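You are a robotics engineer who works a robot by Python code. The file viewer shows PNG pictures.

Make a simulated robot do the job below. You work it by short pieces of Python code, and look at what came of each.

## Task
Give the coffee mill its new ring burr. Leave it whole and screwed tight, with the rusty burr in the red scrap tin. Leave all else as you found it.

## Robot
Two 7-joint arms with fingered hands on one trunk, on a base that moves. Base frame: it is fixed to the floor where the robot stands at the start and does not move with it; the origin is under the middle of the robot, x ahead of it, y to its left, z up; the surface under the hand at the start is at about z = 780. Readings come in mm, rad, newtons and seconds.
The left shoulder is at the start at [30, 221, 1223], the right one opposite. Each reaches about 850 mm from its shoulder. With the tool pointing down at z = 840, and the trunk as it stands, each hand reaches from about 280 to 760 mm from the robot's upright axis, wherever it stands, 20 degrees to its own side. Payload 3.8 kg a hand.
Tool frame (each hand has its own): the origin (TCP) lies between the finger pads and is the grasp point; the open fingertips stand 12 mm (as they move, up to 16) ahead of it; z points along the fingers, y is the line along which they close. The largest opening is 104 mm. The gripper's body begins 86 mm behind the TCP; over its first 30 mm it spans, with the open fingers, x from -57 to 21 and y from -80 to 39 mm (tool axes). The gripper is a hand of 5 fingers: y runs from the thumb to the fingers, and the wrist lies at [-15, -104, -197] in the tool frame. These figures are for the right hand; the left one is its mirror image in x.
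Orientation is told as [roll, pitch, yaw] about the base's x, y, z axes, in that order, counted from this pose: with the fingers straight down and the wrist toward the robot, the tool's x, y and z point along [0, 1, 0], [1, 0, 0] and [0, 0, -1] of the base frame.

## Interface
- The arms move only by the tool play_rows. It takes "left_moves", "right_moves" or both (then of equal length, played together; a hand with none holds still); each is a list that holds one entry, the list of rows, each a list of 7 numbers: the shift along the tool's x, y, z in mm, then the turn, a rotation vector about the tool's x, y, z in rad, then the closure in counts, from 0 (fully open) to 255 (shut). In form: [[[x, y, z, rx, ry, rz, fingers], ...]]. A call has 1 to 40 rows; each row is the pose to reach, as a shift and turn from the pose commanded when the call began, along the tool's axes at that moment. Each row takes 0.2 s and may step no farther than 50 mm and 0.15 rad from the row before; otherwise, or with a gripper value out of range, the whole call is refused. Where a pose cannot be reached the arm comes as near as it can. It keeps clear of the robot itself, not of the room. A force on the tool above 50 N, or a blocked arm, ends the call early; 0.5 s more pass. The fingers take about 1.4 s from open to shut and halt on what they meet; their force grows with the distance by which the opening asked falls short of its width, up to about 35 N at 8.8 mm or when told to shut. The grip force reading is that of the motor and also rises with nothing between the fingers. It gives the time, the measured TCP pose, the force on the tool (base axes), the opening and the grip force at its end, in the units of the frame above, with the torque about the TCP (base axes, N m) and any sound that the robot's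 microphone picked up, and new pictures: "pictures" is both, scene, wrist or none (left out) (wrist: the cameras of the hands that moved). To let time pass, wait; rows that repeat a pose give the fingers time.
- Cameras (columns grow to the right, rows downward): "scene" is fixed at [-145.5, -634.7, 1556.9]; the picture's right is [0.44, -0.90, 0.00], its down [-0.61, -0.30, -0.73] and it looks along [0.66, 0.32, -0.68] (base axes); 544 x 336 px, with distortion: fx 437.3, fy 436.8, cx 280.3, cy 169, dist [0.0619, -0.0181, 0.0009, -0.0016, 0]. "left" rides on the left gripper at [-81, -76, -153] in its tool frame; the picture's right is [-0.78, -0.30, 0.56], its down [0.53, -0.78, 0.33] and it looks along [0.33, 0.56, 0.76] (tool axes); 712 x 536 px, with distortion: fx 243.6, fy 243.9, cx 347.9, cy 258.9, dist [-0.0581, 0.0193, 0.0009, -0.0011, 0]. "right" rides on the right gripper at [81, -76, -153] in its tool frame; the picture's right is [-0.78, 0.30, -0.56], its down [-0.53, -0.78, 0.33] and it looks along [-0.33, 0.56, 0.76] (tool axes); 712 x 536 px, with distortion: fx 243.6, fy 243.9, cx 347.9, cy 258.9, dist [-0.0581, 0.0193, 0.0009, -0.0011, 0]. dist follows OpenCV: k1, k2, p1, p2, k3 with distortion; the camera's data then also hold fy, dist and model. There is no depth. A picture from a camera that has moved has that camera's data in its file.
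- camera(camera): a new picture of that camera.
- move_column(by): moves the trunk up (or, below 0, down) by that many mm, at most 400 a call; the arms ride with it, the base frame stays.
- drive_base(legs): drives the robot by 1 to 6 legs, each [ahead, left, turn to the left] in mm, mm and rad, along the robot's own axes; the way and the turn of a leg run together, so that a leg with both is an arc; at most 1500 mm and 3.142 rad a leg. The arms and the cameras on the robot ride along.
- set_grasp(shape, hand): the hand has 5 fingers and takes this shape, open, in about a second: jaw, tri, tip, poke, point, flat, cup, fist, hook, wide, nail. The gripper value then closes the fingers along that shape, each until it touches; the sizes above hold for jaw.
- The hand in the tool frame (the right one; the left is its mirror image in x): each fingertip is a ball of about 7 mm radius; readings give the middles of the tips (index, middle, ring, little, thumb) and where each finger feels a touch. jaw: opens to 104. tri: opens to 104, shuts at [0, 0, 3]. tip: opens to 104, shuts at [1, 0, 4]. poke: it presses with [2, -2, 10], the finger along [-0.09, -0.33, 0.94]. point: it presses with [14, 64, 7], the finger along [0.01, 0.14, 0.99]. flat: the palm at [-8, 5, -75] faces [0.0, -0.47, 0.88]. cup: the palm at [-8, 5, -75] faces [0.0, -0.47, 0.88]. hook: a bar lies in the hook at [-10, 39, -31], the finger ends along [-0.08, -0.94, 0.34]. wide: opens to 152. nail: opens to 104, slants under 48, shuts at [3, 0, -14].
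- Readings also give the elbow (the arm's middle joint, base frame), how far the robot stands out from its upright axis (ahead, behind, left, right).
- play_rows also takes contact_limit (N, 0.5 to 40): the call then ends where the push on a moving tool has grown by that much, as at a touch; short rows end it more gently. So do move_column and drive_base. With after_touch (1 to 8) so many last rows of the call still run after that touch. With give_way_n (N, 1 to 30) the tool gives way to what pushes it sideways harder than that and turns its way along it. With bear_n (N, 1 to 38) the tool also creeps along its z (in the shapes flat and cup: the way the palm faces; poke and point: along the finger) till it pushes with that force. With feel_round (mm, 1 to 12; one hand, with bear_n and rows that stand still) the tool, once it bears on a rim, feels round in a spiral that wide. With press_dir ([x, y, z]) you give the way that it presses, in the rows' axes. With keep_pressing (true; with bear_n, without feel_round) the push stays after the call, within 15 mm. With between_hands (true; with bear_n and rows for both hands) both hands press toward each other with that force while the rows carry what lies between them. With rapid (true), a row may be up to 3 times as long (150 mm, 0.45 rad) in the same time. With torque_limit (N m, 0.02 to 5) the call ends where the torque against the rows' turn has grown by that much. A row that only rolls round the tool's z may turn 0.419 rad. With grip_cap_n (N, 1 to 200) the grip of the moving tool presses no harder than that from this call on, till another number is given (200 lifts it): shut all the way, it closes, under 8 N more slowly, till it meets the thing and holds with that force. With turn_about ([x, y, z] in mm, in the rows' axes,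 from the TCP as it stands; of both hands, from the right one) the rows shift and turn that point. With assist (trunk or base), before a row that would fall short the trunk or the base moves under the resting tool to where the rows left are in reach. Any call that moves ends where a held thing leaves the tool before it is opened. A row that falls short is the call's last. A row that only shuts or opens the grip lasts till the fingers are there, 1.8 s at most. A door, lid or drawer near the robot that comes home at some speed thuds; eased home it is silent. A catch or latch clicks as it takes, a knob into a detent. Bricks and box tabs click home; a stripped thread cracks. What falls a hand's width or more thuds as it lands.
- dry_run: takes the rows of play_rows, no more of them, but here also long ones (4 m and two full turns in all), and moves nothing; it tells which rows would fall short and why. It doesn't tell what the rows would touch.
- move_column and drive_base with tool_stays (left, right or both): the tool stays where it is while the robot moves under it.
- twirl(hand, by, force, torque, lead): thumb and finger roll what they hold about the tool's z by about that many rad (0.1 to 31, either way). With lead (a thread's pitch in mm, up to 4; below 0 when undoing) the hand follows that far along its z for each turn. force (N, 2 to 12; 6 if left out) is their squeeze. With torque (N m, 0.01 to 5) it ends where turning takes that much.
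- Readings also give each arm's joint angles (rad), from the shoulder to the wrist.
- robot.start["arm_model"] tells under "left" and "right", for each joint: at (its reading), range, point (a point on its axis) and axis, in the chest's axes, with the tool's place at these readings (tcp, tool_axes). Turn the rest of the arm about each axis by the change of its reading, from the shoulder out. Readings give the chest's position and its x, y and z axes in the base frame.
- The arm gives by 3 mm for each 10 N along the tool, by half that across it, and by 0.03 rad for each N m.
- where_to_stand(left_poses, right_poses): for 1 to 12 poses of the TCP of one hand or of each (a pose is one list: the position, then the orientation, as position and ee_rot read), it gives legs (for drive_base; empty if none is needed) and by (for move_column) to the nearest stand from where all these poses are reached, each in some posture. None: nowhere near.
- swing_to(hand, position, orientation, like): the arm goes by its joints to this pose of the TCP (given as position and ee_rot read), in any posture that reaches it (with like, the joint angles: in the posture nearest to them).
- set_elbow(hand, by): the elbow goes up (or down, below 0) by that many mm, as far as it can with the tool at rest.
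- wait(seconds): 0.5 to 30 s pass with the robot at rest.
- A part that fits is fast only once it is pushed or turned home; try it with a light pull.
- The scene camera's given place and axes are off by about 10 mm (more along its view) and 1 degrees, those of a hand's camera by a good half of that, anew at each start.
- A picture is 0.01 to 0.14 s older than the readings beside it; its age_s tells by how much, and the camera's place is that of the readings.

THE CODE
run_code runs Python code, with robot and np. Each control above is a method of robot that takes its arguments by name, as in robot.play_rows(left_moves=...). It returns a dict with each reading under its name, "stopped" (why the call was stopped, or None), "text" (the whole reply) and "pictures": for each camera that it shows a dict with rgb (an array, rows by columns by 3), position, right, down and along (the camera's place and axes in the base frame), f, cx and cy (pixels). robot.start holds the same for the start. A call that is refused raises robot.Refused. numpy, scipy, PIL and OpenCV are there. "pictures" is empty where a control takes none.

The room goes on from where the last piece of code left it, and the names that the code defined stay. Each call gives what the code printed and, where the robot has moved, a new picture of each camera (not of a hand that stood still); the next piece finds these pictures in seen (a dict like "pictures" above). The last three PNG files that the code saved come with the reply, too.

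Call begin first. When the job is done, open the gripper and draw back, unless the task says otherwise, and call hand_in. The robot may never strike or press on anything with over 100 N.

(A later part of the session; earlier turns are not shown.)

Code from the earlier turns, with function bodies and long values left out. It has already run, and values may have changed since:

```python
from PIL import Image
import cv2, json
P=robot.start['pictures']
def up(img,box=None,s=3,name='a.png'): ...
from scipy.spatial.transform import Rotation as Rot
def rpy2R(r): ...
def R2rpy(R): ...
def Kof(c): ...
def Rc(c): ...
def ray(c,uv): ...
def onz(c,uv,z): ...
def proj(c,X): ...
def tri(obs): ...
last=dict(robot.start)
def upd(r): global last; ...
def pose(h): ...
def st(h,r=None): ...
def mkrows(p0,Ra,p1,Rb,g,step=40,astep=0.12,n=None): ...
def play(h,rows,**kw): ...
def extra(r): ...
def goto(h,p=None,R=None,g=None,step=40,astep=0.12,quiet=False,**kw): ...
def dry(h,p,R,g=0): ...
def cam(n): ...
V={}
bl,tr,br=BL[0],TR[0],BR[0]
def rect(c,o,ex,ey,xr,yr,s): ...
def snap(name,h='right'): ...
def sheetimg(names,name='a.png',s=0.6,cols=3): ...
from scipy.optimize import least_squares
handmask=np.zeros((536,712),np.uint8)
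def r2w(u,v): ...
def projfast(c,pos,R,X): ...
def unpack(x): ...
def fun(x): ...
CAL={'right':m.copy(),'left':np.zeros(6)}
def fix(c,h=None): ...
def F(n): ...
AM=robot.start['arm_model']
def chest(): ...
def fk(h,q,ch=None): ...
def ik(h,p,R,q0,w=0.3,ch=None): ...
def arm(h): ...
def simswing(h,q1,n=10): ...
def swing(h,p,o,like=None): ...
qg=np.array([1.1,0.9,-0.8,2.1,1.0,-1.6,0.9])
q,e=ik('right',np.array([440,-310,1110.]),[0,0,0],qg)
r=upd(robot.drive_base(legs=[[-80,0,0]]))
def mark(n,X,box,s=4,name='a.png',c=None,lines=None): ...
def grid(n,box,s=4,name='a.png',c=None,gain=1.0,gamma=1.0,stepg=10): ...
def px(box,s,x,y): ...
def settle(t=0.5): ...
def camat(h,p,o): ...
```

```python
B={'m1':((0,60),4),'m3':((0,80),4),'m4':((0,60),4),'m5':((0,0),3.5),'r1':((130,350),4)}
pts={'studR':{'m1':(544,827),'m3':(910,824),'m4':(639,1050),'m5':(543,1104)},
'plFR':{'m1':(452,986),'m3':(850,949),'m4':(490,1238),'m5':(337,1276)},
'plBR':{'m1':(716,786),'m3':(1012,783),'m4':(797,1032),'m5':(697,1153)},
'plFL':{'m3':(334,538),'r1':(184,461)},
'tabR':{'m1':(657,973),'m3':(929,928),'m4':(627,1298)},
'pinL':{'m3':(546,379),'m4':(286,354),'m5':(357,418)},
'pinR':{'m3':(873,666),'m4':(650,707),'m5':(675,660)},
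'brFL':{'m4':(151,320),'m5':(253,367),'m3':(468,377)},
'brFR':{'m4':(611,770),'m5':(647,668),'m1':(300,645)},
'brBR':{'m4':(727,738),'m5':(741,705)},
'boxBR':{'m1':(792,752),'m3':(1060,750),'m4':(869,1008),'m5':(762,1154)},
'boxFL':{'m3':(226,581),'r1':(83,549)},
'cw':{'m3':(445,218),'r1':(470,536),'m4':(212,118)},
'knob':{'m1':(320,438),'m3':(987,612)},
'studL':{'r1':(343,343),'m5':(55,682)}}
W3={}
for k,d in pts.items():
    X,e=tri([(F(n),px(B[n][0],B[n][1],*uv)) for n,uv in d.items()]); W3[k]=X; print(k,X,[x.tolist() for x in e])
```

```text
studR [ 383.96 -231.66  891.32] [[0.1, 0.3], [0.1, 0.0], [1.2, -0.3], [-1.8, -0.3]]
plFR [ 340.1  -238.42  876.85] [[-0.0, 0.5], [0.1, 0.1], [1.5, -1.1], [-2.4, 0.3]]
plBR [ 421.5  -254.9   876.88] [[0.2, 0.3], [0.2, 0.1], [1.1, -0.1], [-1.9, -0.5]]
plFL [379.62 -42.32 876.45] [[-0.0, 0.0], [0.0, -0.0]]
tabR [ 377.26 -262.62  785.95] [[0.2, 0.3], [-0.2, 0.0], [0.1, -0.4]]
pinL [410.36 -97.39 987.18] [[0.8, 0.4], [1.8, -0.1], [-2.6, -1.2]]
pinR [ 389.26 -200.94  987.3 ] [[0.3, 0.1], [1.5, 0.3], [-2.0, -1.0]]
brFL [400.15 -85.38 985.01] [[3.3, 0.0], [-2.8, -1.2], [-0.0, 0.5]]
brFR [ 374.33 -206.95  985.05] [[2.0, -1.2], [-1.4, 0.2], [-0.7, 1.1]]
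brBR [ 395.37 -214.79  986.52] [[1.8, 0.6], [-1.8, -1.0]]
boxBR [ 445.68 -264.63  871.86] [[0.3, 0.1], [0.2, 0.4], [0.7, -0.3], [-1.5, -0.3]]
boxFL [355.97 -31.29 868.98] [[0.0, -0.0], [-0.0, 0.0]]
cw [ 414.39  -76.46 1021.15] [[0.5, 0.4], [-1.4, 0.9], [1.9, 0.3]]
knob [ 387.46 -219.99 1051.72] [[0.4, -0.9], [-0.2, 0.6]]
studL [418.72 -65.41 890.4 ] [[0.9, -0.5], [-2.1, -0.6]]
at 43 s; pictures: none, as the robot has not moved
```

```python
C0=np.array([400.5,-148.7,0]); YAW=-0.2
mu=np.array([np.cos(YAW),np.sin(YAW),0]); mv=np.array([-np.sin(YAW),np.cos(YAW),0]); Z=np.array([0,0,1.])
def M(u,v,z): return C0+u*mu+v*mv+z*Z
def ruler(a,xr,yr,s,step=10,minor=2):
    a=np.ascontiguousarray(a)
    for x in np.arange(np.ceil(xr[0]/minor)*minor,xr[1],minor):
        i=int(round((x-xr[0])*s)); big=abs(x/step-round(x/step))<1e-6
        cv2.line(a,(i,0),(i,10 if big else 4),(255,255,0),1)
        if big: cv2.putText(a,'%g'%x,(i-12,24),0,0.4,(255,255,0),1)
    for y in np.arange(np.ceil(yr[0]/minor)*minor,yr[1],minor):
        j=int(round((yr[1]-y)*s)); big=abs(y/step-round(y/step))<1e-6
        cv2.line(a,(0,j),(10 if big else 4,j),(255,255,0),1)
        if big: cv2.putText(a,'%g'%y,(12,j+4),0,0.4,(255,255,0),1)
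    return a
def tone(a,gain=1.0,gamma=0.8): return np.clip(255*(a/255.)**gamma*gain,0,255).astype(np.uint8)
def side(n,ctr,xr,zr,s=6,name='a.png',gamma=0.75,ex=None):
    c=F(n) if isinstance(n,str) else n; d=np.array(ctr[:2])-c['position'][:2]; d/=np.linalg.norm(d); e=np.array([d[1],-d[0],0]) if ex is None else ex
    a=ruler(tone(rect(c,np.array([ctr[0],ctr[1],0]),e,Z,xr,zr,s),1,gamma),xr,zr,s)
    i=int(round(-xr[0]*s)); a[::6,i]=(0,255,0)
    if name: Image.fromarray(a).save(name)
    return a
def top(n,ctr,z,xr,yr,s=6,name='a.png',gamma=0.75,circles=(),axes=None):
    # picture up = +x (or mill u), picture right = -y
    c=F(n) if isinstance(n,str) else n
    e1,e2=(np.array([0,-1.,0]),np.array([1.,0,0])) if axes is None else axes
    a=ruler(tone(rect(c,np.array([ctr[0],ctr[1],z]),e1,e2,xr,yr,s),1,gamma),xr,yr,s)
    i,j=-xr[0]*s,yr[1]*s
    cv2.drawMarker(a,(int(round(i)),int(round(j))),(0,255,0),cv2.MARKER_CROSS,14,1)
    for r in circles:
        for t in np.linspace(0,2*np.pi,48,endpoint=False):
            cv2.circle(a,(int(round(i+r*s*np.cos(t))),int(round(j+r*s*np.sin(t)))),1,(0,255,255),-1)
    if name: Image.fromarray(a).save(name)
    return a
print(F('m5')['position'])
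side('m5',C0,(-100,100),(860,1070),6.5,'a.png')
side('m5',C0,(-100,100),(950,1070),7,'b.png',ex=-mv);
```

```text
[ 202.79 -312.8  1021.15]
at 43 s; pictures: a.png, b.png
```

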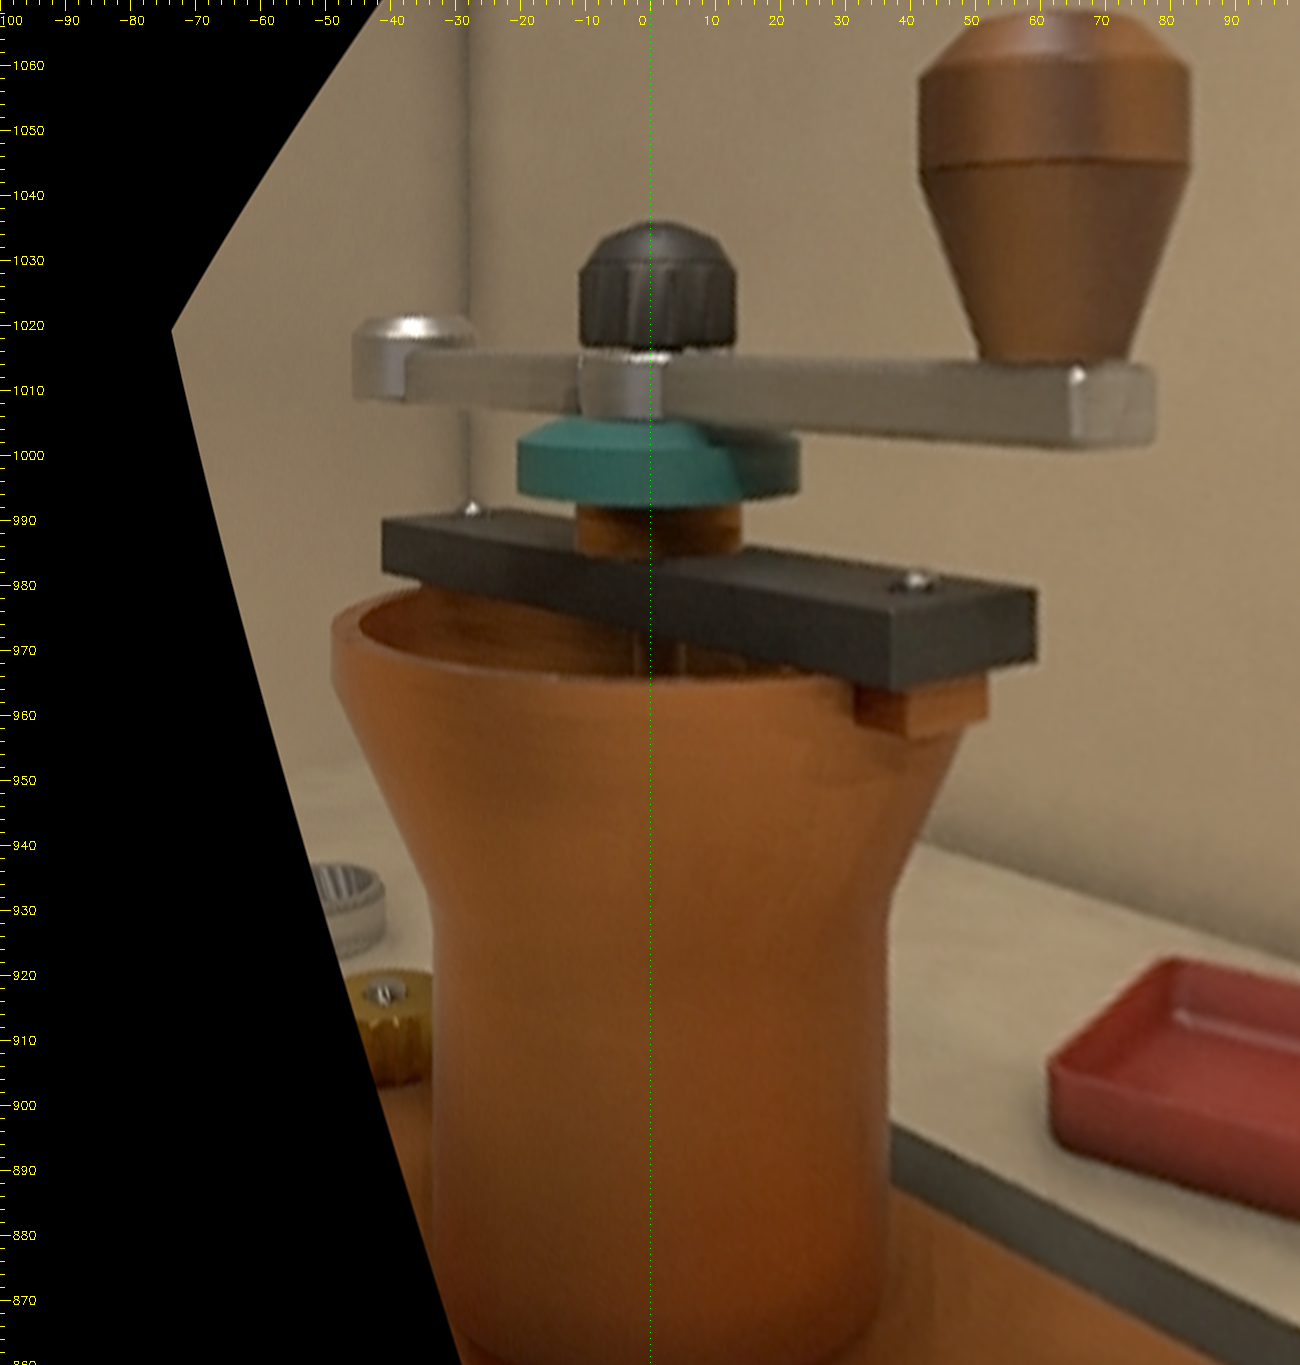

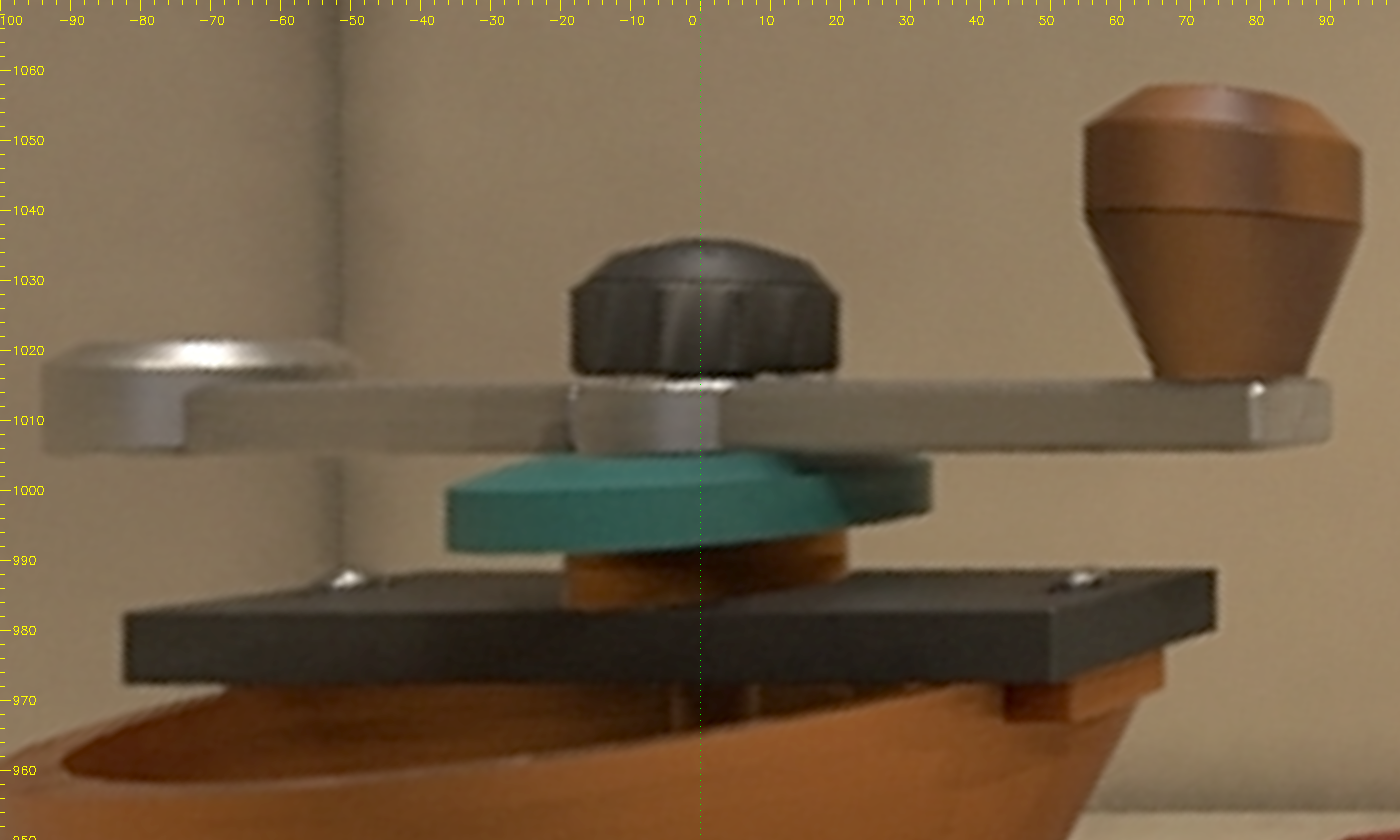

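```python
goto('right',[370,-360,1060],[0,-0.45,0.15]); arm('right')
goto('right',[340,-400,1100],[0,0,0]); arm('right')
qL0=np.array(AM['left']['at']); print(last['left_joint angles'])
for p,o in [((380,60,1100),(0,0,-0.8)),((350,-30,1100),(0,0,-1.3)),((419,-65,890),(0,0,-0.2)),((400,-149,1022),(0,0,-0.2)),((400,-149,1022),(0,0,-0.8))]:
    q,e=ik('left',np.array(p,float),o,qg*np.array([1,1,-1,1,-1,1,-1]));print(p,o,q,round(e,1),fk('left',q)[2][3])
```

```text
right pos [ 368.8 -359.4 1059.8] rot [-0.006, -0.452, 0.154] F [-1.0, -0.1, 0.5] M [0.04, -0.03, -0.02] gap 103.6 gf 0.1 stop: None
  | right joints allow a turn about the tool's z of: [2.269, -5.585]
right q [0.71, 2.007, -0.918, 2.318, 0.476, -0.253, 1.312] elbow [-96.9, -494.5, 1316.6]
right pos [ 341.2 -400.8 1100.5] rot [0.004, 0.003, 0.001] F [-0.2, 0.2, 0.3] M [0.03, -0.02, 0.01] gap 103.6 gf 0.0 stop: None
  | right joints allow a turn about the tool's z of: [2.793, -1.92]
right q [0.663, 1.944, -0.536, 2.124, 1.625, -0.888, 0.438] elbow [-77.9, -497.4, 1314.1]
[-0.215, 0.614, 0.452, 2.505, 0.723, -1.628, 0.253]
(380, 60, 1100) (0, 0, -0.8) [ 0.77  0.07 -0.26  2.02  0.62 -2.01 -0.11] 0.0 [ 161.74  233.92 1021.14]
(350, -30, 1100) (0, 0, -1.3) [ 0.83 -0.09 -0.37  1.86  0.78 -2.01 -0.37] 0.0 [ 171.08  184.49 1034.47]
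(419, -65, 890) (0, 0, -0.2) [ 0.3  -0.39 -0.43  1.64 -0.39 -1.38  0.19] 0.0 [ 39.03  99.51 972.68]
(400, -149, 1022) (0, 0, -0.2) [ 0.71 -0.4  -0.68  1.55 -0.22 -1.73  0.51] 0.0 [ 125.46   90.26 1028.79]
(400, -149, 1022) (0, 0, -0.8) [ 0.68 -0.4  -0.51  1.57  0.1  -1.65 -0.12] 0.0 [ 123.97   94.22 1024.88]
at 47 s; pictures: scene, right
```

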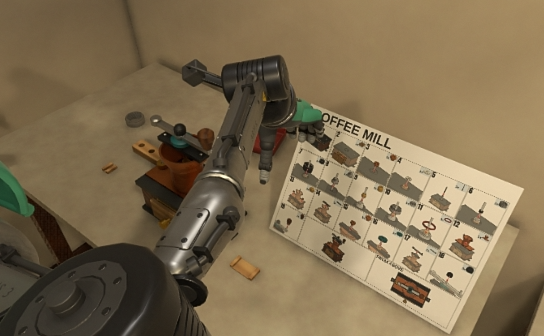

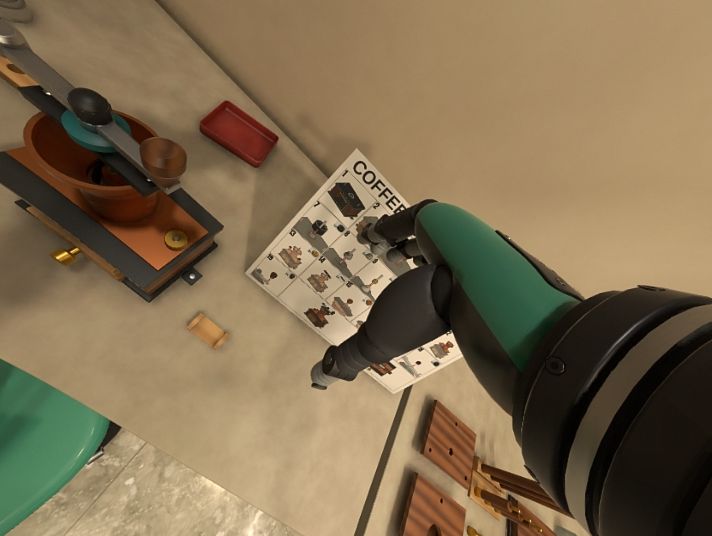

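```python
def elbow(h,z):
    r=upd(robot.set_elbow(hand=h,by=float(z-last[h+'_elbow'][2]))); arm(h); extra(r)
elbow('right',1130)
goto('right',[280,-560,1050],[0,0,-0.5]); arm('right')
goto('left',[380,200,1090],[0,0,-0.4]); arm('left'); settle(); snap('l1','left')
goto('left',[360,60,1100],[0,-0.15,-1.2]); arm('left'); settle(); snap('l2','left')
sheetimg(['l1','l2'],s=1,cols=2)
```

```text
right q [2.803, 1.82, -2.384, 2.126, 1.304, -1.379, 0.382] elbow [-50.5, -510.5, 1169.5]
  | right hand out of reach, approached as far as the arm can: row 1
right pos [ 280.1 -559.2 1049.6] rot [0.002, 0.002, -0.499] F [-1.1, 0.1, 0.0] M [0.01, 0.0, -0.02] gap 103.6 gf 0.0 stop: None
  | right joints allow a turn about the tool's z of: [1.92, -2.793]
right q [2.503, 2.1, -2.068, 2.023, 1.038, -1.41, 0.436] elbow [-121.5, -486.1, 1117.5]
left pos [ 379.6  201.4 1088.2] rot [0.005, 0.001, -0.399] F [0.1, 0.5, 0.2] M [0.03, 0.01, 0.04] gap 103.7 gf 0.1 stop: None
  | left joints allow a turn about the tool's z of: [3.316, -2.793]
left q [0.703, 0.728, -0.239, 2.157, 0.955, -1.749, 0.293] elbow [103.2, 409.5, 1061.6]
left pos [ 358.8   57.8 1101.4] rot [-0.005, -0.149, -1.202] F [-0.2, -0.3, -0.1] M [0.0, -0.01, 0.01] gap 103.7 gf 0.2 stop: None
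  | left joints allow a turn about the tool's z of: [2.793, -3.491]
left q [0.831, 0.489, -0.401, 2.016, 1.271, -1.625, -0.237] elbow [149.7, 347.0, 1052.7]
at 56 s; pictures: scene, right, left, a.png
```

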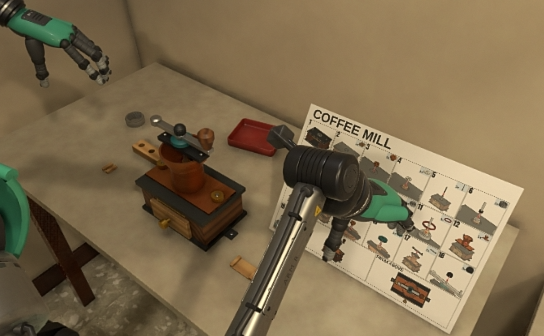

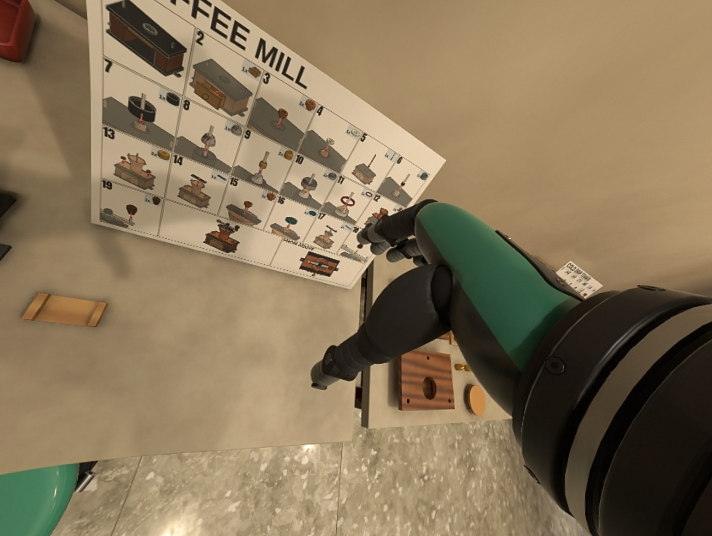

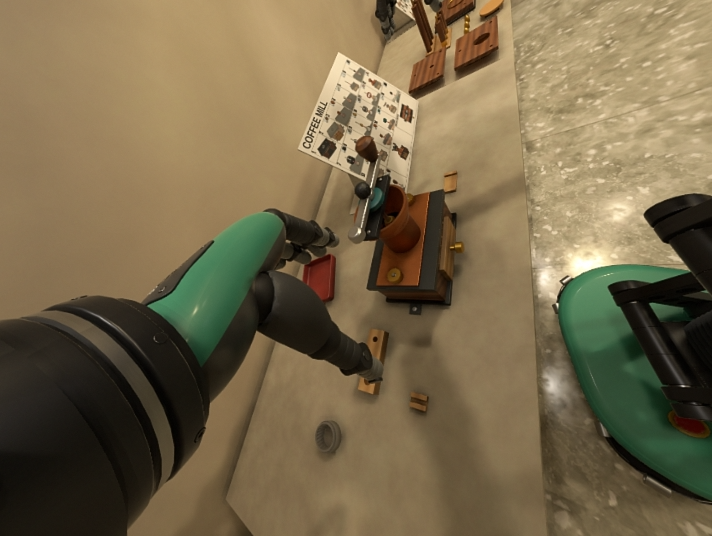

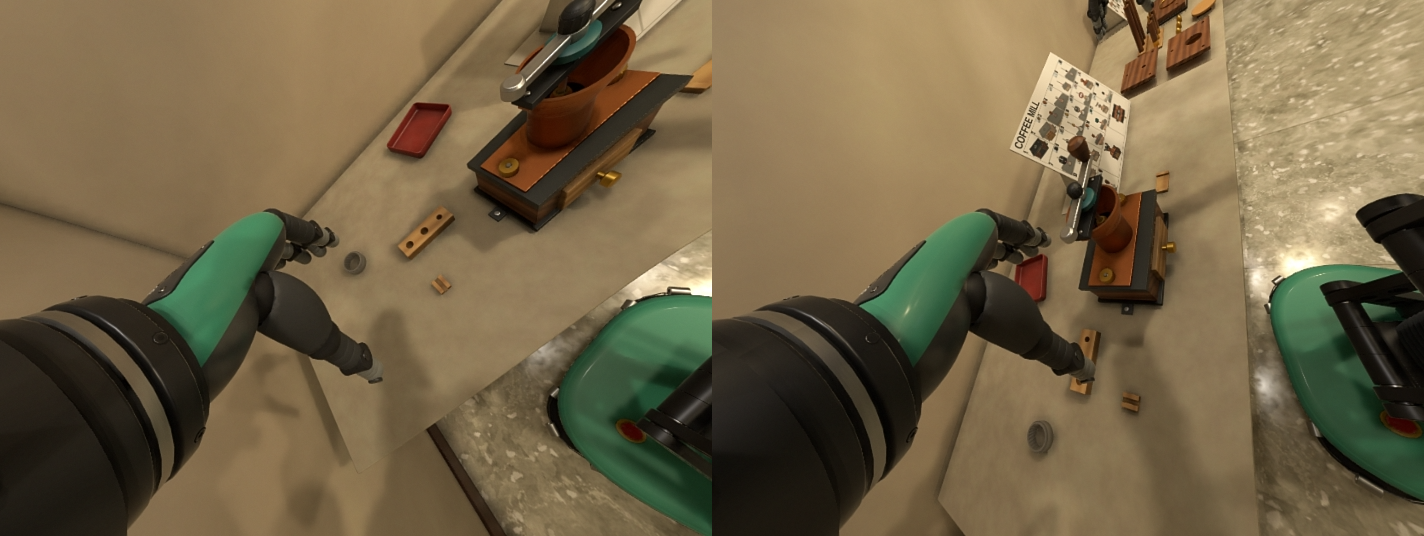

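```python
goto('left',[380,40,1000],[0,-0.3,-0.9]); arm('left'); settle(); snap('l3','left')
goto('left',[420,50,930],[0,-0.2,-0.4]); arm('left'); settle(); snap('l4','left')
goto('left',[480,130,930],[0,-0.1,0.2]); arm('left'); settle(); snap('l5','left')
goto('left',[540,270,900],[0,-0.2,0.0]); arm('left'); settle(); snap('l6','left')
sheetimg(['l3','l4','l5','l6'],s=1,cols=2)
```

```text
left pos [ 380.4   41.9 1000.7] rot [0.004, -0.3, -0.904] F [-0.1, 0.1, 0.0] M [0.0, 0.0, 0.0] gap 103.7 gf 0.1 stop: None
  | left joints allow a turn about the tool's z of: [3.316, -1.745]
left q [0.447, 0.503, -0.419, 2.129, 0.881, -1.234, -0.143] elbow [72.4, 353.3, 989.5]
left pos [420.8  48.8 929.2] rot [-0.005, -0.202, -0.399] F [0.7, -1.6, -0.2] M [-0.02, -0.01, -0.03] gap 103.7 gf 0.0 stop: None
  | left joints allow a turn about the tool's z of: [3.665, -1.396]
left q [0.38, 0.344, -0.532, 2.019, 0.271, -1.26, 0.293] elbow [60.3, 304.0, 965.6]
left pos [479.2 131.8 930.2] rot [-0.003, -0.097, 0.2] F [0.3, -0.1, -0.9] M [0.03, 0.0, -0.01] gap 103.7 gf 0.2 stop: None
  | left joints allow a turn about the tool's z of: [2.967, -1.396]
left q [0.508, 0.208, -0.443, 1.805, -0.065, -1.513, 0.639] elbow [97.6, 270.8, 974.3]
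left pos [540.1 269.7 897.2] rot [-0.003, -0.202, 0.005] F [0.3, 0.3, 0.2] M [-0.02, -0.03, 0.01] gap 103.7 gf 0.1 stop: None
  | left joints allow a turn about the tool's z of: [1.745, -2.269]
left q [0.485, 0.452, -0.236, 1.583, 0.335, -1.063, 0.257] elbow [84.7, 343.5, 993.5]
at 63 s; pictures: scene, left, a.png
```

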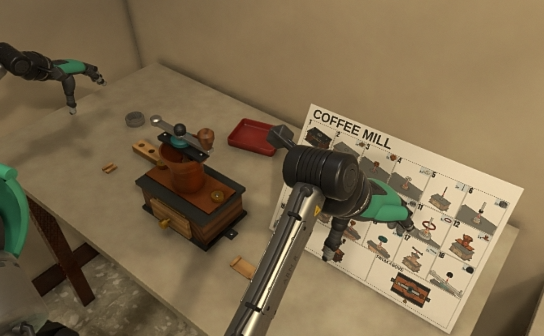

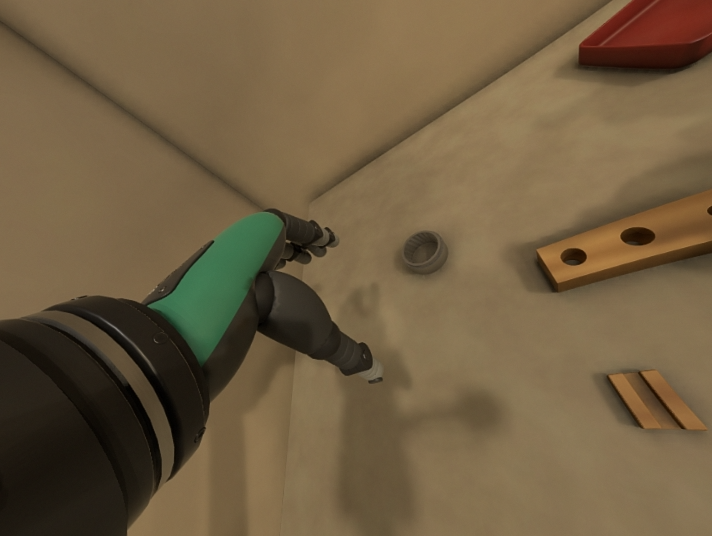

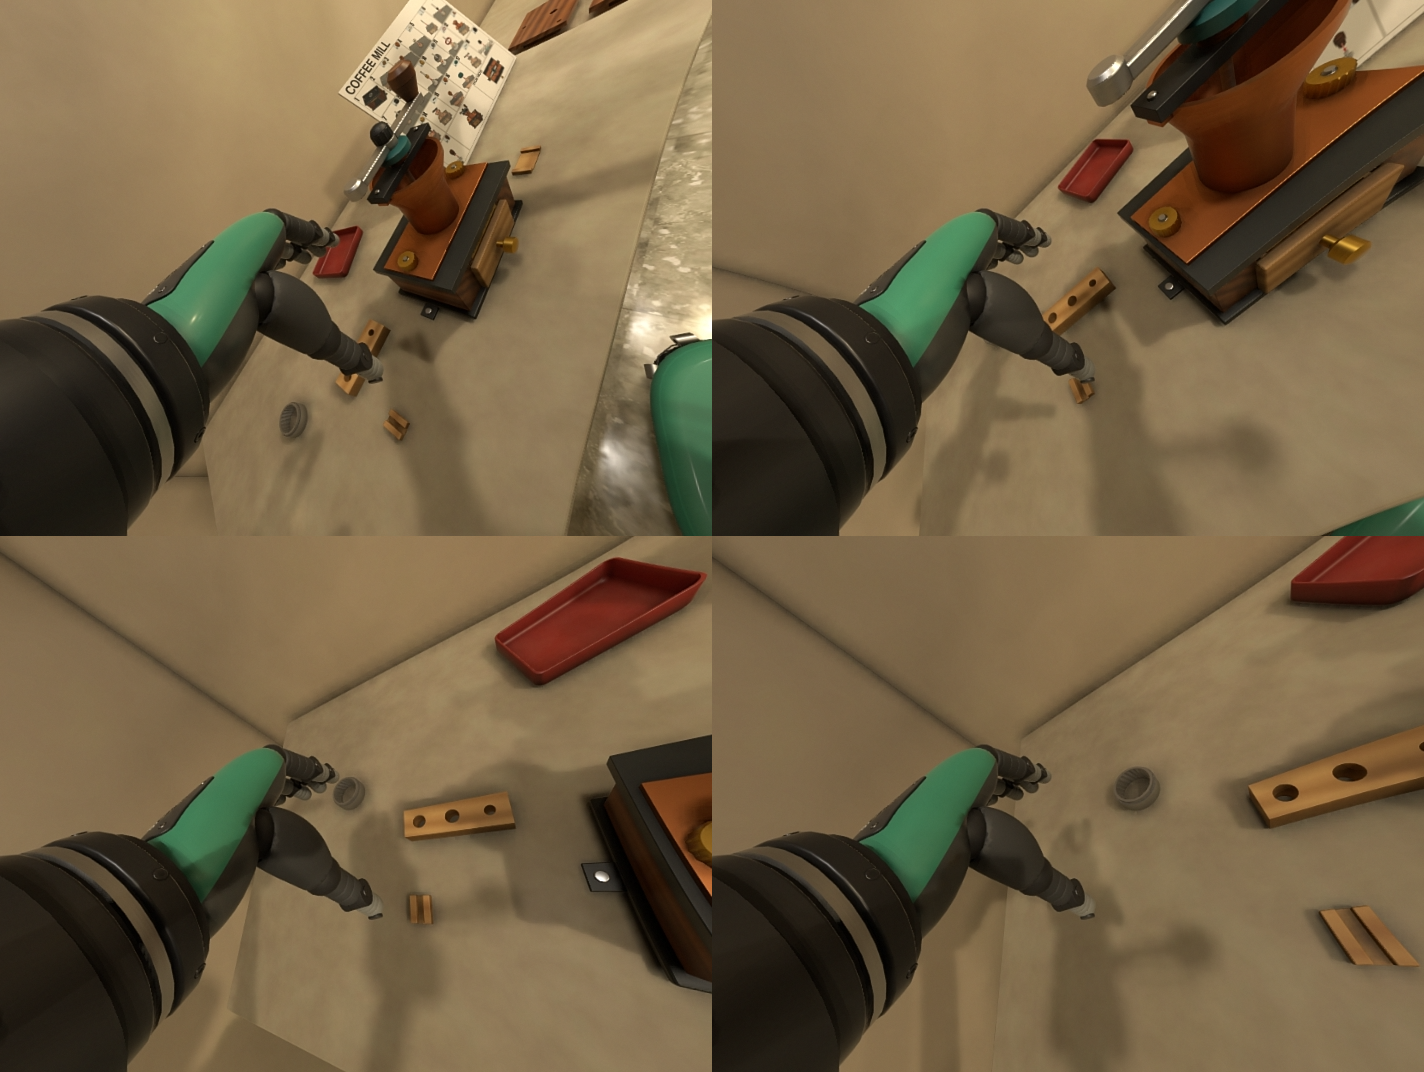

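```python
V['r0']=P['right']; V['l0']=dict(P['left']); V['l0']['hand']='left'
hm={'right':handmask,'left':np.zeros((536,712),np.uint8)}
cv2.fillPoly(hm['left'],[np.array([(345,235),(320,212),(270,202),(225,222),(130,290),(0,310),(0,536),(135,536),(220,400),(262,335),(335,375),(385,390),(388,365),(345,330),(315,280),(330,258)])],255)
for n in ['r1','r2']: print(onz(F(n),(146,307) if n=='r1' else (68,148),797))
A_,_=tri([(F('r0'),(82,299)),(F('r1'),(146,307)),(F('r2'),(68,148))]);B_,_=tri([(F('r0'),(116,323.5)),(F('r1'),(167,323.5))]);C_,_=tri([(F('r0'),(148.5,346.5)),(F('r1'),(189,339.5))]);print(A_,B_,C_)
LM={'plFR':M(-41.5,-100,877),'plBR':M(41.5,-100,877),'plFL':M(-41.5,100,877),'plBL':M(41.5,100,877),'nutR':M(0,-85,890),'nutL':M(0,85,890),
'tabR':M(0,-116,785),'tabL':M(0,116,785),'boxFL':M(-67,106,871),'boxBL':M(67,106,871),'boxFR':M(-67,-106,871),'boxBR':M(67,-106,871),'hA':A_,'hB':B_,'hC':C_,'small':np.array([440,133,786.]),'rest':np.array([312,-336,785.])}
vn=['r0','r1','r2','m1','m2','m3','m4','m5','s5','c4','l0','l1','l2','l3','l4','l5','l6']
def vis(n,X):
    c=F(n); d=(X-c['position'])@Rc(c)
    if d[2]<=0 or abs(d[0]/d[2])>1.7 or abs(d[1]/d[2])>1.3: return False
    u=proj(c,X)
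    return 12<u[0]<700 and 12<u[1]<524 and hm[c.get('hand','right')][int(u[1]),int(u[0])]==0
rows_=[]
for k,X in LM.items():
    row=[]
    for n in vn:
        a=rect(F(n),X,np.array([0,-1.,0]),np.array([1.,0,0]),(-20,20),(-20,20),2) if vis(n,X) else np.zeros((80,80,3),np.uint8)
        a=tone(a,1,0.7); a[40,36:45]=(0,255,0);a[36:45,40]=(0,255,0); a[0]=255;a[:,0]=255; row.append(a)
    rows_.append(np.hstack(row))
Image.fromarray(np.vstack(rows_)).save('a.png')
```

```text
[523.26 103.11 797.  ]
[523.52 104.52 797.  ]
[523.19 102.76 798.68] [515.91  65.81 784.3 ] [507.85  23.95 789.44]
at 63 s; pictures: a.png
```

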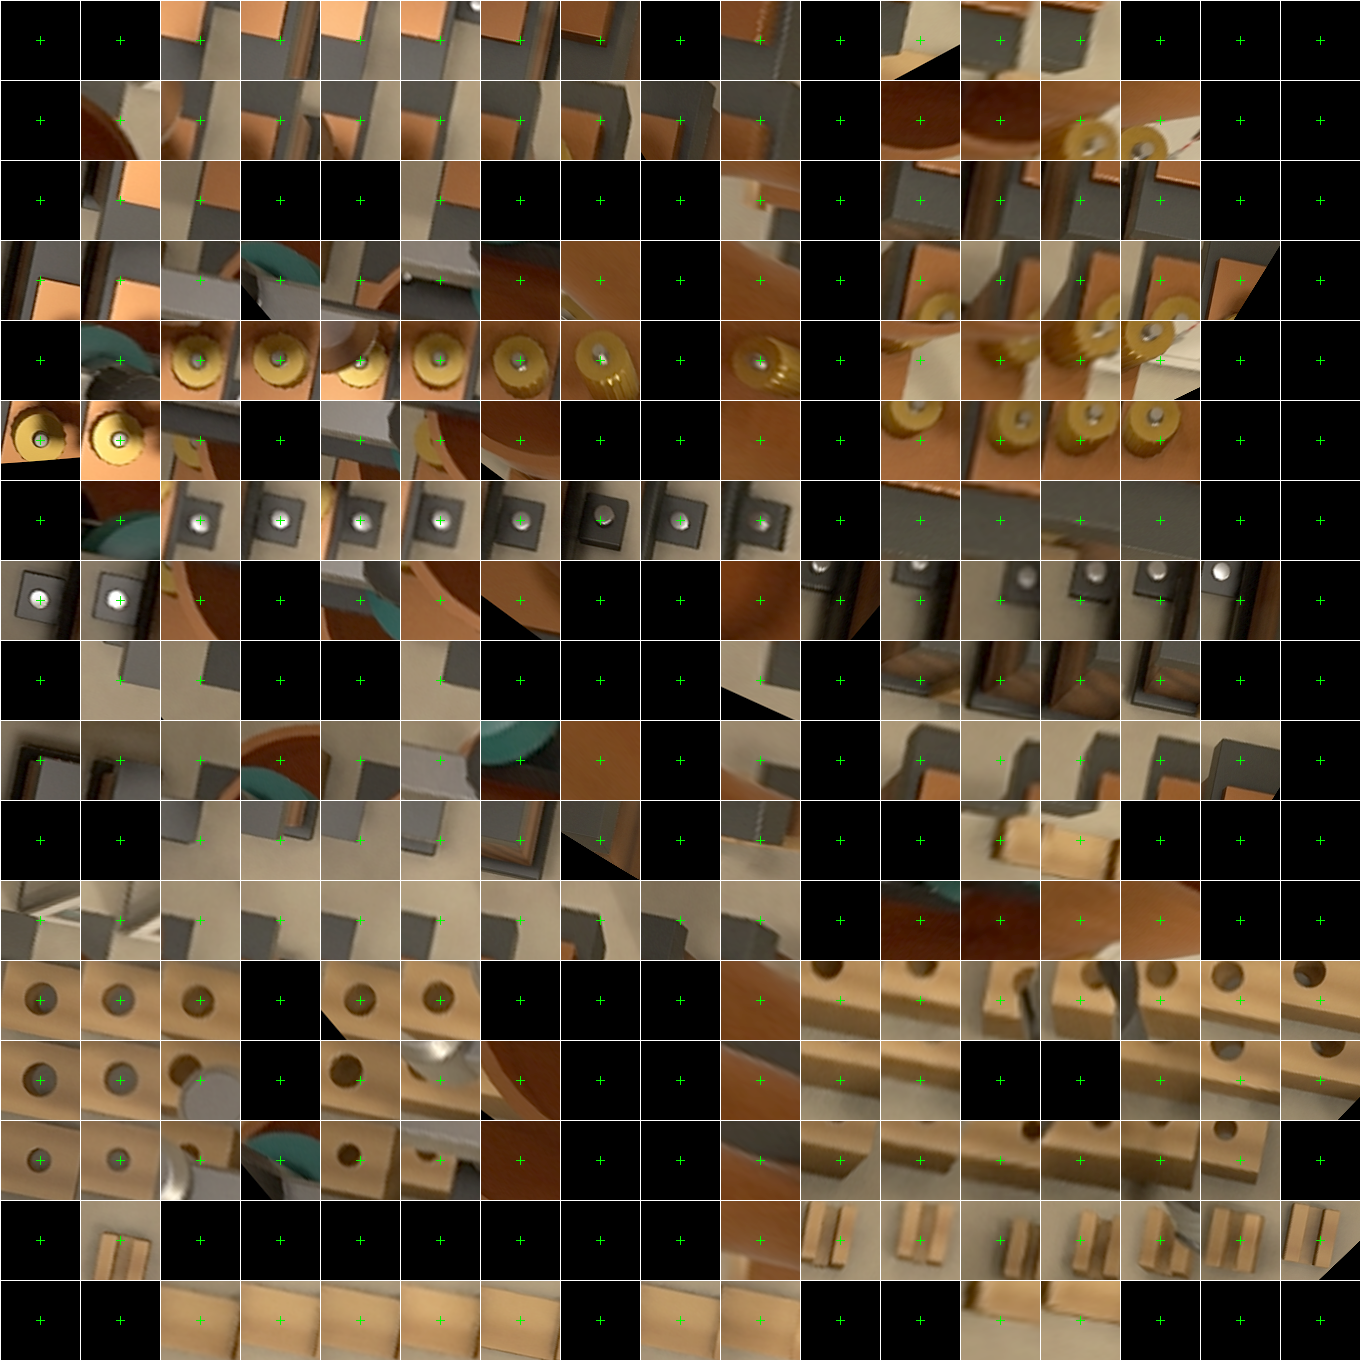

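```python
LMk=list(LM)
rough={'nutL':{'l1':(917,406),'l2':(1022,420),'l3':(1095,413),'l4':(1156,414)},
'tabL':{'l0':(821,565),'l1':(919,564),'l2':(1027,577),'l3':(1096,572),'l4':(1157,570),'l5':(1222,572)},
'hA':{'l0':(828,965),'l1':(922,964),'l4':(1162,972),'l5':(1228,976),'l6':(1310,972)},
'plFL':{'l3':(1089,178),'l4':(1156,177),'l2':(1019,183)},
'plBL':{'l1':(915,249),'l2':(1021,260),'l3':(1094,255),'l4':(1156,255),'l5':(1219,259)},
'nutR':{'l3':(1098,328),'l4':(1152,329)}}
OB=[]
for k,d in rough.items():
    for n,(x,y) in d.items():
        dx=(x-40-80*vn.index(n))/2; dy=-(y-40-80*LMk.index(k))/2
        OB.append((n,LM[k],proj(F(n),LM[k]+np.array([dy,-dx,0]))))
OB+= [('l2',np.array(tr),np.array([338.5,52.])),('l2',np.array(br),np.array([418.5,100.]))][:0]
def fl(mm):
    CAL['left']=mm
    return np.r_[np.concatenate([proj(F(n),X)-uv for n,X,uv in OB])/0.6,mm/np.array([8,8,8,15,15,15])]
s_=least_squares(fl,np.zeros(6),diff_step=None,x_scale=1);CAL['left']=s_.x;print(s_.x,np.std(s_.fun)*0.6,np.sqrt(np.diag(np.linalg.inv(s_.jac.T@s_.jac))))
LM['hB']=onz(F('r1'),(167,323.5),798.7);LM['hC']=onz(F('r1'),(189,339.5),798.7)
def montage(LM,vn,half=15,s=4,name='a.png'):
    rows_=[];n2=int(2*half*s);h2=n2//2
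    for k,X in LM.items():
        row=[]
        for n in vn:
            a=rect(F(n),X,np.array([0,-1.,0]),np.array([1.,0,0]),(-half,half),(-half,half),s)[:n2,:n2] if vis(n,X) else np.zeros((n2,n2,3),np.uint8)
            a=np.ascontiguousarray(tone(a,1,0.7)); a[h2,h2-4:h2+5]=(0,255,0);a[h2-4:h2+5,h2]=(0,255,0); a[0]=255;a[:,0]=255
            cv2.putText(a,k+' '+n,(2,10),0,0.35,(255,255,0),1); row.append(a)
        rows_.append(np.hstack(row))
    Image.fromarray(np.vstack(rows_)).save(name)
montage({k:LM[k] for k in ['plFR','plFL','plBL','nutR','nutL','tabL','hA','hB','hC','small','boxBL']},['r0','r1','m3','l0','l1','l2','l3','l4','l5','l6'])
```

```text
[  1.41   0.39 -13.04 -10.72  13.25  17.79] 0.7939088119829961 [0.48 0.52 0.32 1.32 1.33 1.44]
at 63 s; pictures: a.png
```

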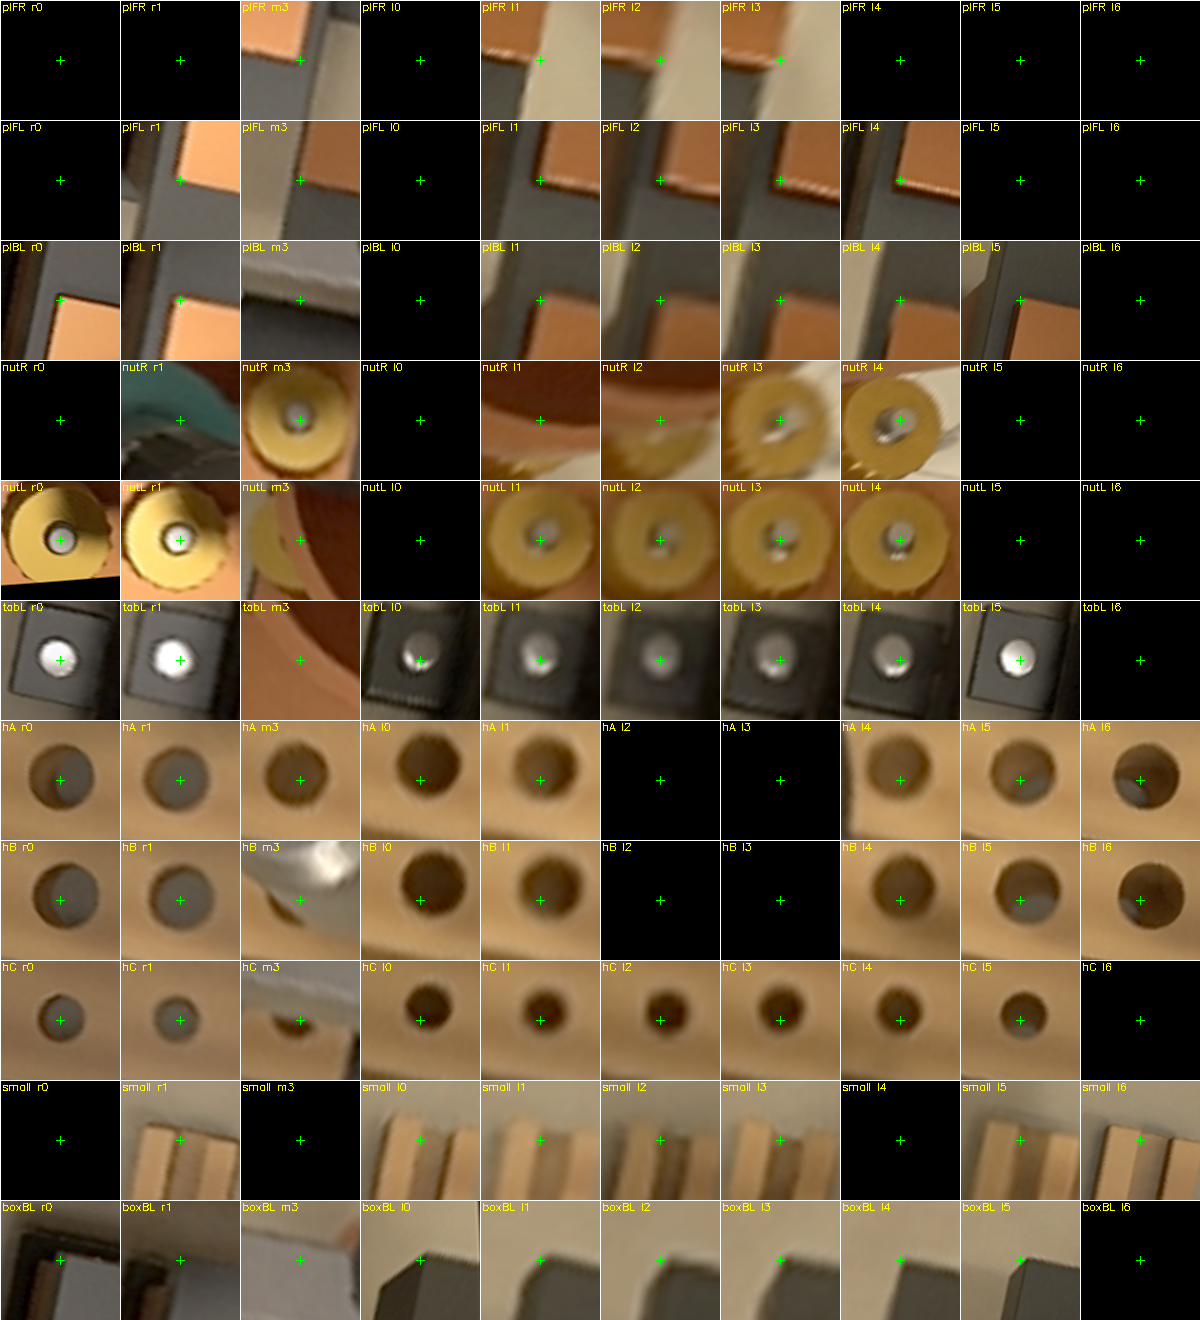

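```python
cols=['r0','r1','m3','l0','l1','l2','l3','l4','l5','l6']; rws=['plFR','plFL','plBL','nutR','nutL','tabL','hA','hB','hC']
fine={'plFR':dict(m3=(300,63),l1=(532,61),l3=(774,68),l2=(659,67)),
'plFL':dict(r1=(177,181),m3=(298,178),l1=(537,181),l2=(662,185),l3=(778,186),l4=(898,185)),
'plBL':dict(r0=(60,296),r1=(176,296),l1=(539,296),l2=(661,293),l3=(779,299),l4=(896,301),l5=(1023,297)),
'nutL':dict(r0=(61,538),r1=(177,538),l1=(541,536),l3=(781,539),l4=(900,539)),
'nutR':dict(m3=(298,417),l4=(894,425)),
'tabL':dict(r0=(57,657),r1=(173,658),l0=(420,652),l1=(540,655),l2=(660,656),l3=(775,655),l4=(892,655),l5=(1017,657)),
'hA':dict(r0=(61,776),r1=(177,779),m3=(297,775),l0=(428,765),l1=(546,768),l4=(899,767),l5=(1023,773),l6=(1146,776)),
'hB':dict(r0=(65,896),r1=(181,898),l0=(433,884),l1=(551,888),l4=(904,887),l5=(1027,891),l6=(1151,896)),
'hC':dict(r0=(61,1018),r1=(177,1020),l0=(428,1007),l1=(545,1012),l2=(667,1013),l3=(781,1008),l4=(899,1011),l5=(1023,1015))}
OBS={}
for k,d in fine.items():
    for n,(x,y) in d.items():
        dx=(x-60-120*cols.index(n))/4; dy=-(y-60-120*rws.index(k))/4
        OBS[(k,n)]=proj(F(n),LM[k]+np.array([dy,-dx,0]))
for k in ['studR','plFR','plBR','tabR','pinL','pinR','brFR','boxBR']:
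    for n,uv in pts[k].items():
        OBS.setdefault((k,n),np.array(px(B[n][0],B[n][1],*uv)))
def BA(OBS,X0,sig=0.4):
    ks=sorted({k for k,n in OBS}); ns=sorted({n for k,n in OBS})
    cR0=CAL['right'].copy(); cL0=CAL['left'].copy()
    byv={n:([ks.index(k) for k,nn in OBS if nn==n],np.array([OBS[(k,nn)] for k,nn in OBS if nn==n])) for n in ns}
    def f(x):
        mR,mL=x[:6],x[6:12]; vs=x[12:12+6*len(ns)].reshape(-1,6); X=x[12+6*len(ns):].reshape(-1,3); out=[]
        for j,n in enumerate(ns):
            c=V[n]; mm=mL if c.get('hand')=='left' else mR; R=Rc(c); pos=c['position']+R@mm[:3]; tcp=c['position']+R@np.array([0,34,186.])
            R=R@Rot.from_rotvec(mm[3:]/1000).as_matrix(); dR=Rot.from_rotvec(vs[j,3:]/1000).as_matrix()
            out.append(((projfast(c,tcp+dR@(pos-tcp)+vs[j,:3],dR@R,X[byv[n][0]])-byv[n][1])/sig).ravel())
        out+= [(vs/np.array([.6,.6,.6,2,2,2])).ravel(),(mR-cR0)/np.array([.6,.6,.6,1.6,1.6,1.6]),(mL-cL0)/10]
        return np.concatenate(out)
    s=least_squares(f,np.r_[cR0,cL0,np.zeros(6*len(ns)),np.array([X0[k] for k in ks]).ravel()],loss='soft_l1',f_scale=2)
    x=s.x; sd=np.sqrt(np.diag(np.linalg.inv(s.jac.T@s.jac)))
    return x[:6],x[6:12],dict(zip(ns,x[12:12+6*len(ns)].reshape(-1,6))),dict(zip(ks,x[12+6*len(ns):].reshape(-1,3))),sd,np.std(s.fun[:2*len(OBS)])*sig
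mR,mL,vs_,XW,sd,rms=BA(OBS,{**W3,**LM})
print(mR,mL,sd[:12],rms)
for n in vs_: print(n,vs_[n])
for k in XW: print(k,XW[k])
```

```text
[  1.16   7.59  -1.65  -1.79 -13.96  -7.93] [ -0.78   0.18 -12.23 -13.29  17.45  16.5 ] [0.57 0.53 0.53 1.35 1.31 1.29 1.17 1.03 0.78 2.19 2.45 2.12] 0.19084470215869137
l0 [-0.24 -0.19 -0.32  0.79  0.76 -1.16]
l1 [-0.21  0.18  0.42 -0.21  0.14 -1.08]
l2 [ 0.18  0.18 -0.04  0.53 -0.4   0.53]
l3 [ 0.31 -0.17  0.01 -0.53 -0.01  0.34]
l4 [-0.09 -0.41  0.31 -1.06  0.25  0.67]
l5 [ 0.04  0.35 -0.32  0.19 -0.3   0.1 ]
l6 [ 0.08 -0.18  0.09 -0.42 -0.06  0.32]
m1 [-0.53 -0.09  0.22 -0.88 -0.99  1.26]
m3 [ 0.13 -0.12  0.03  0.49  0.49 -0.41]
m4 [ 0.56 -0.37  0.31  0.49  0.04 -1.07]
m5 [-0.4   1.23 -0.82  0.34 -0.05  2.16]
r0 [ 0.02  0.35 -0.05  0.87  0.6  -0.17]
r1 [ 0.13 -0.41  0.05 -1.23 -0.74 -0.92]
boxBR [ 445.64 -263.94  871.07]
brFR [ 374.22 -205.99  984.32]
hA [523.76 102.73 801.41]
hB [515.46  63.65 802.01]
hC [507.58  24.61 801.77]
nutL [418.04 -64.41 891.35]
nutR [ 383.9  -231.04  890.62]
pinL [410.84 -96.01 986.47]
pinR [ 389.73 -199.94  986.47]
plBL [461.94 -57.84 877.7 ]
plBR [ 421.48 -254.2   876.03]
plFL [379.63 -41.59 877.12]
plFR [ 339.68 -237.71  876.24]
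studR [ 383.84 -230.86  890.47]
tabL [424.3  -32.89 787.01]
tabR [ 376.64 -262.35  787.86]
at 63 s; pictures: none, as the robot has not moved
```

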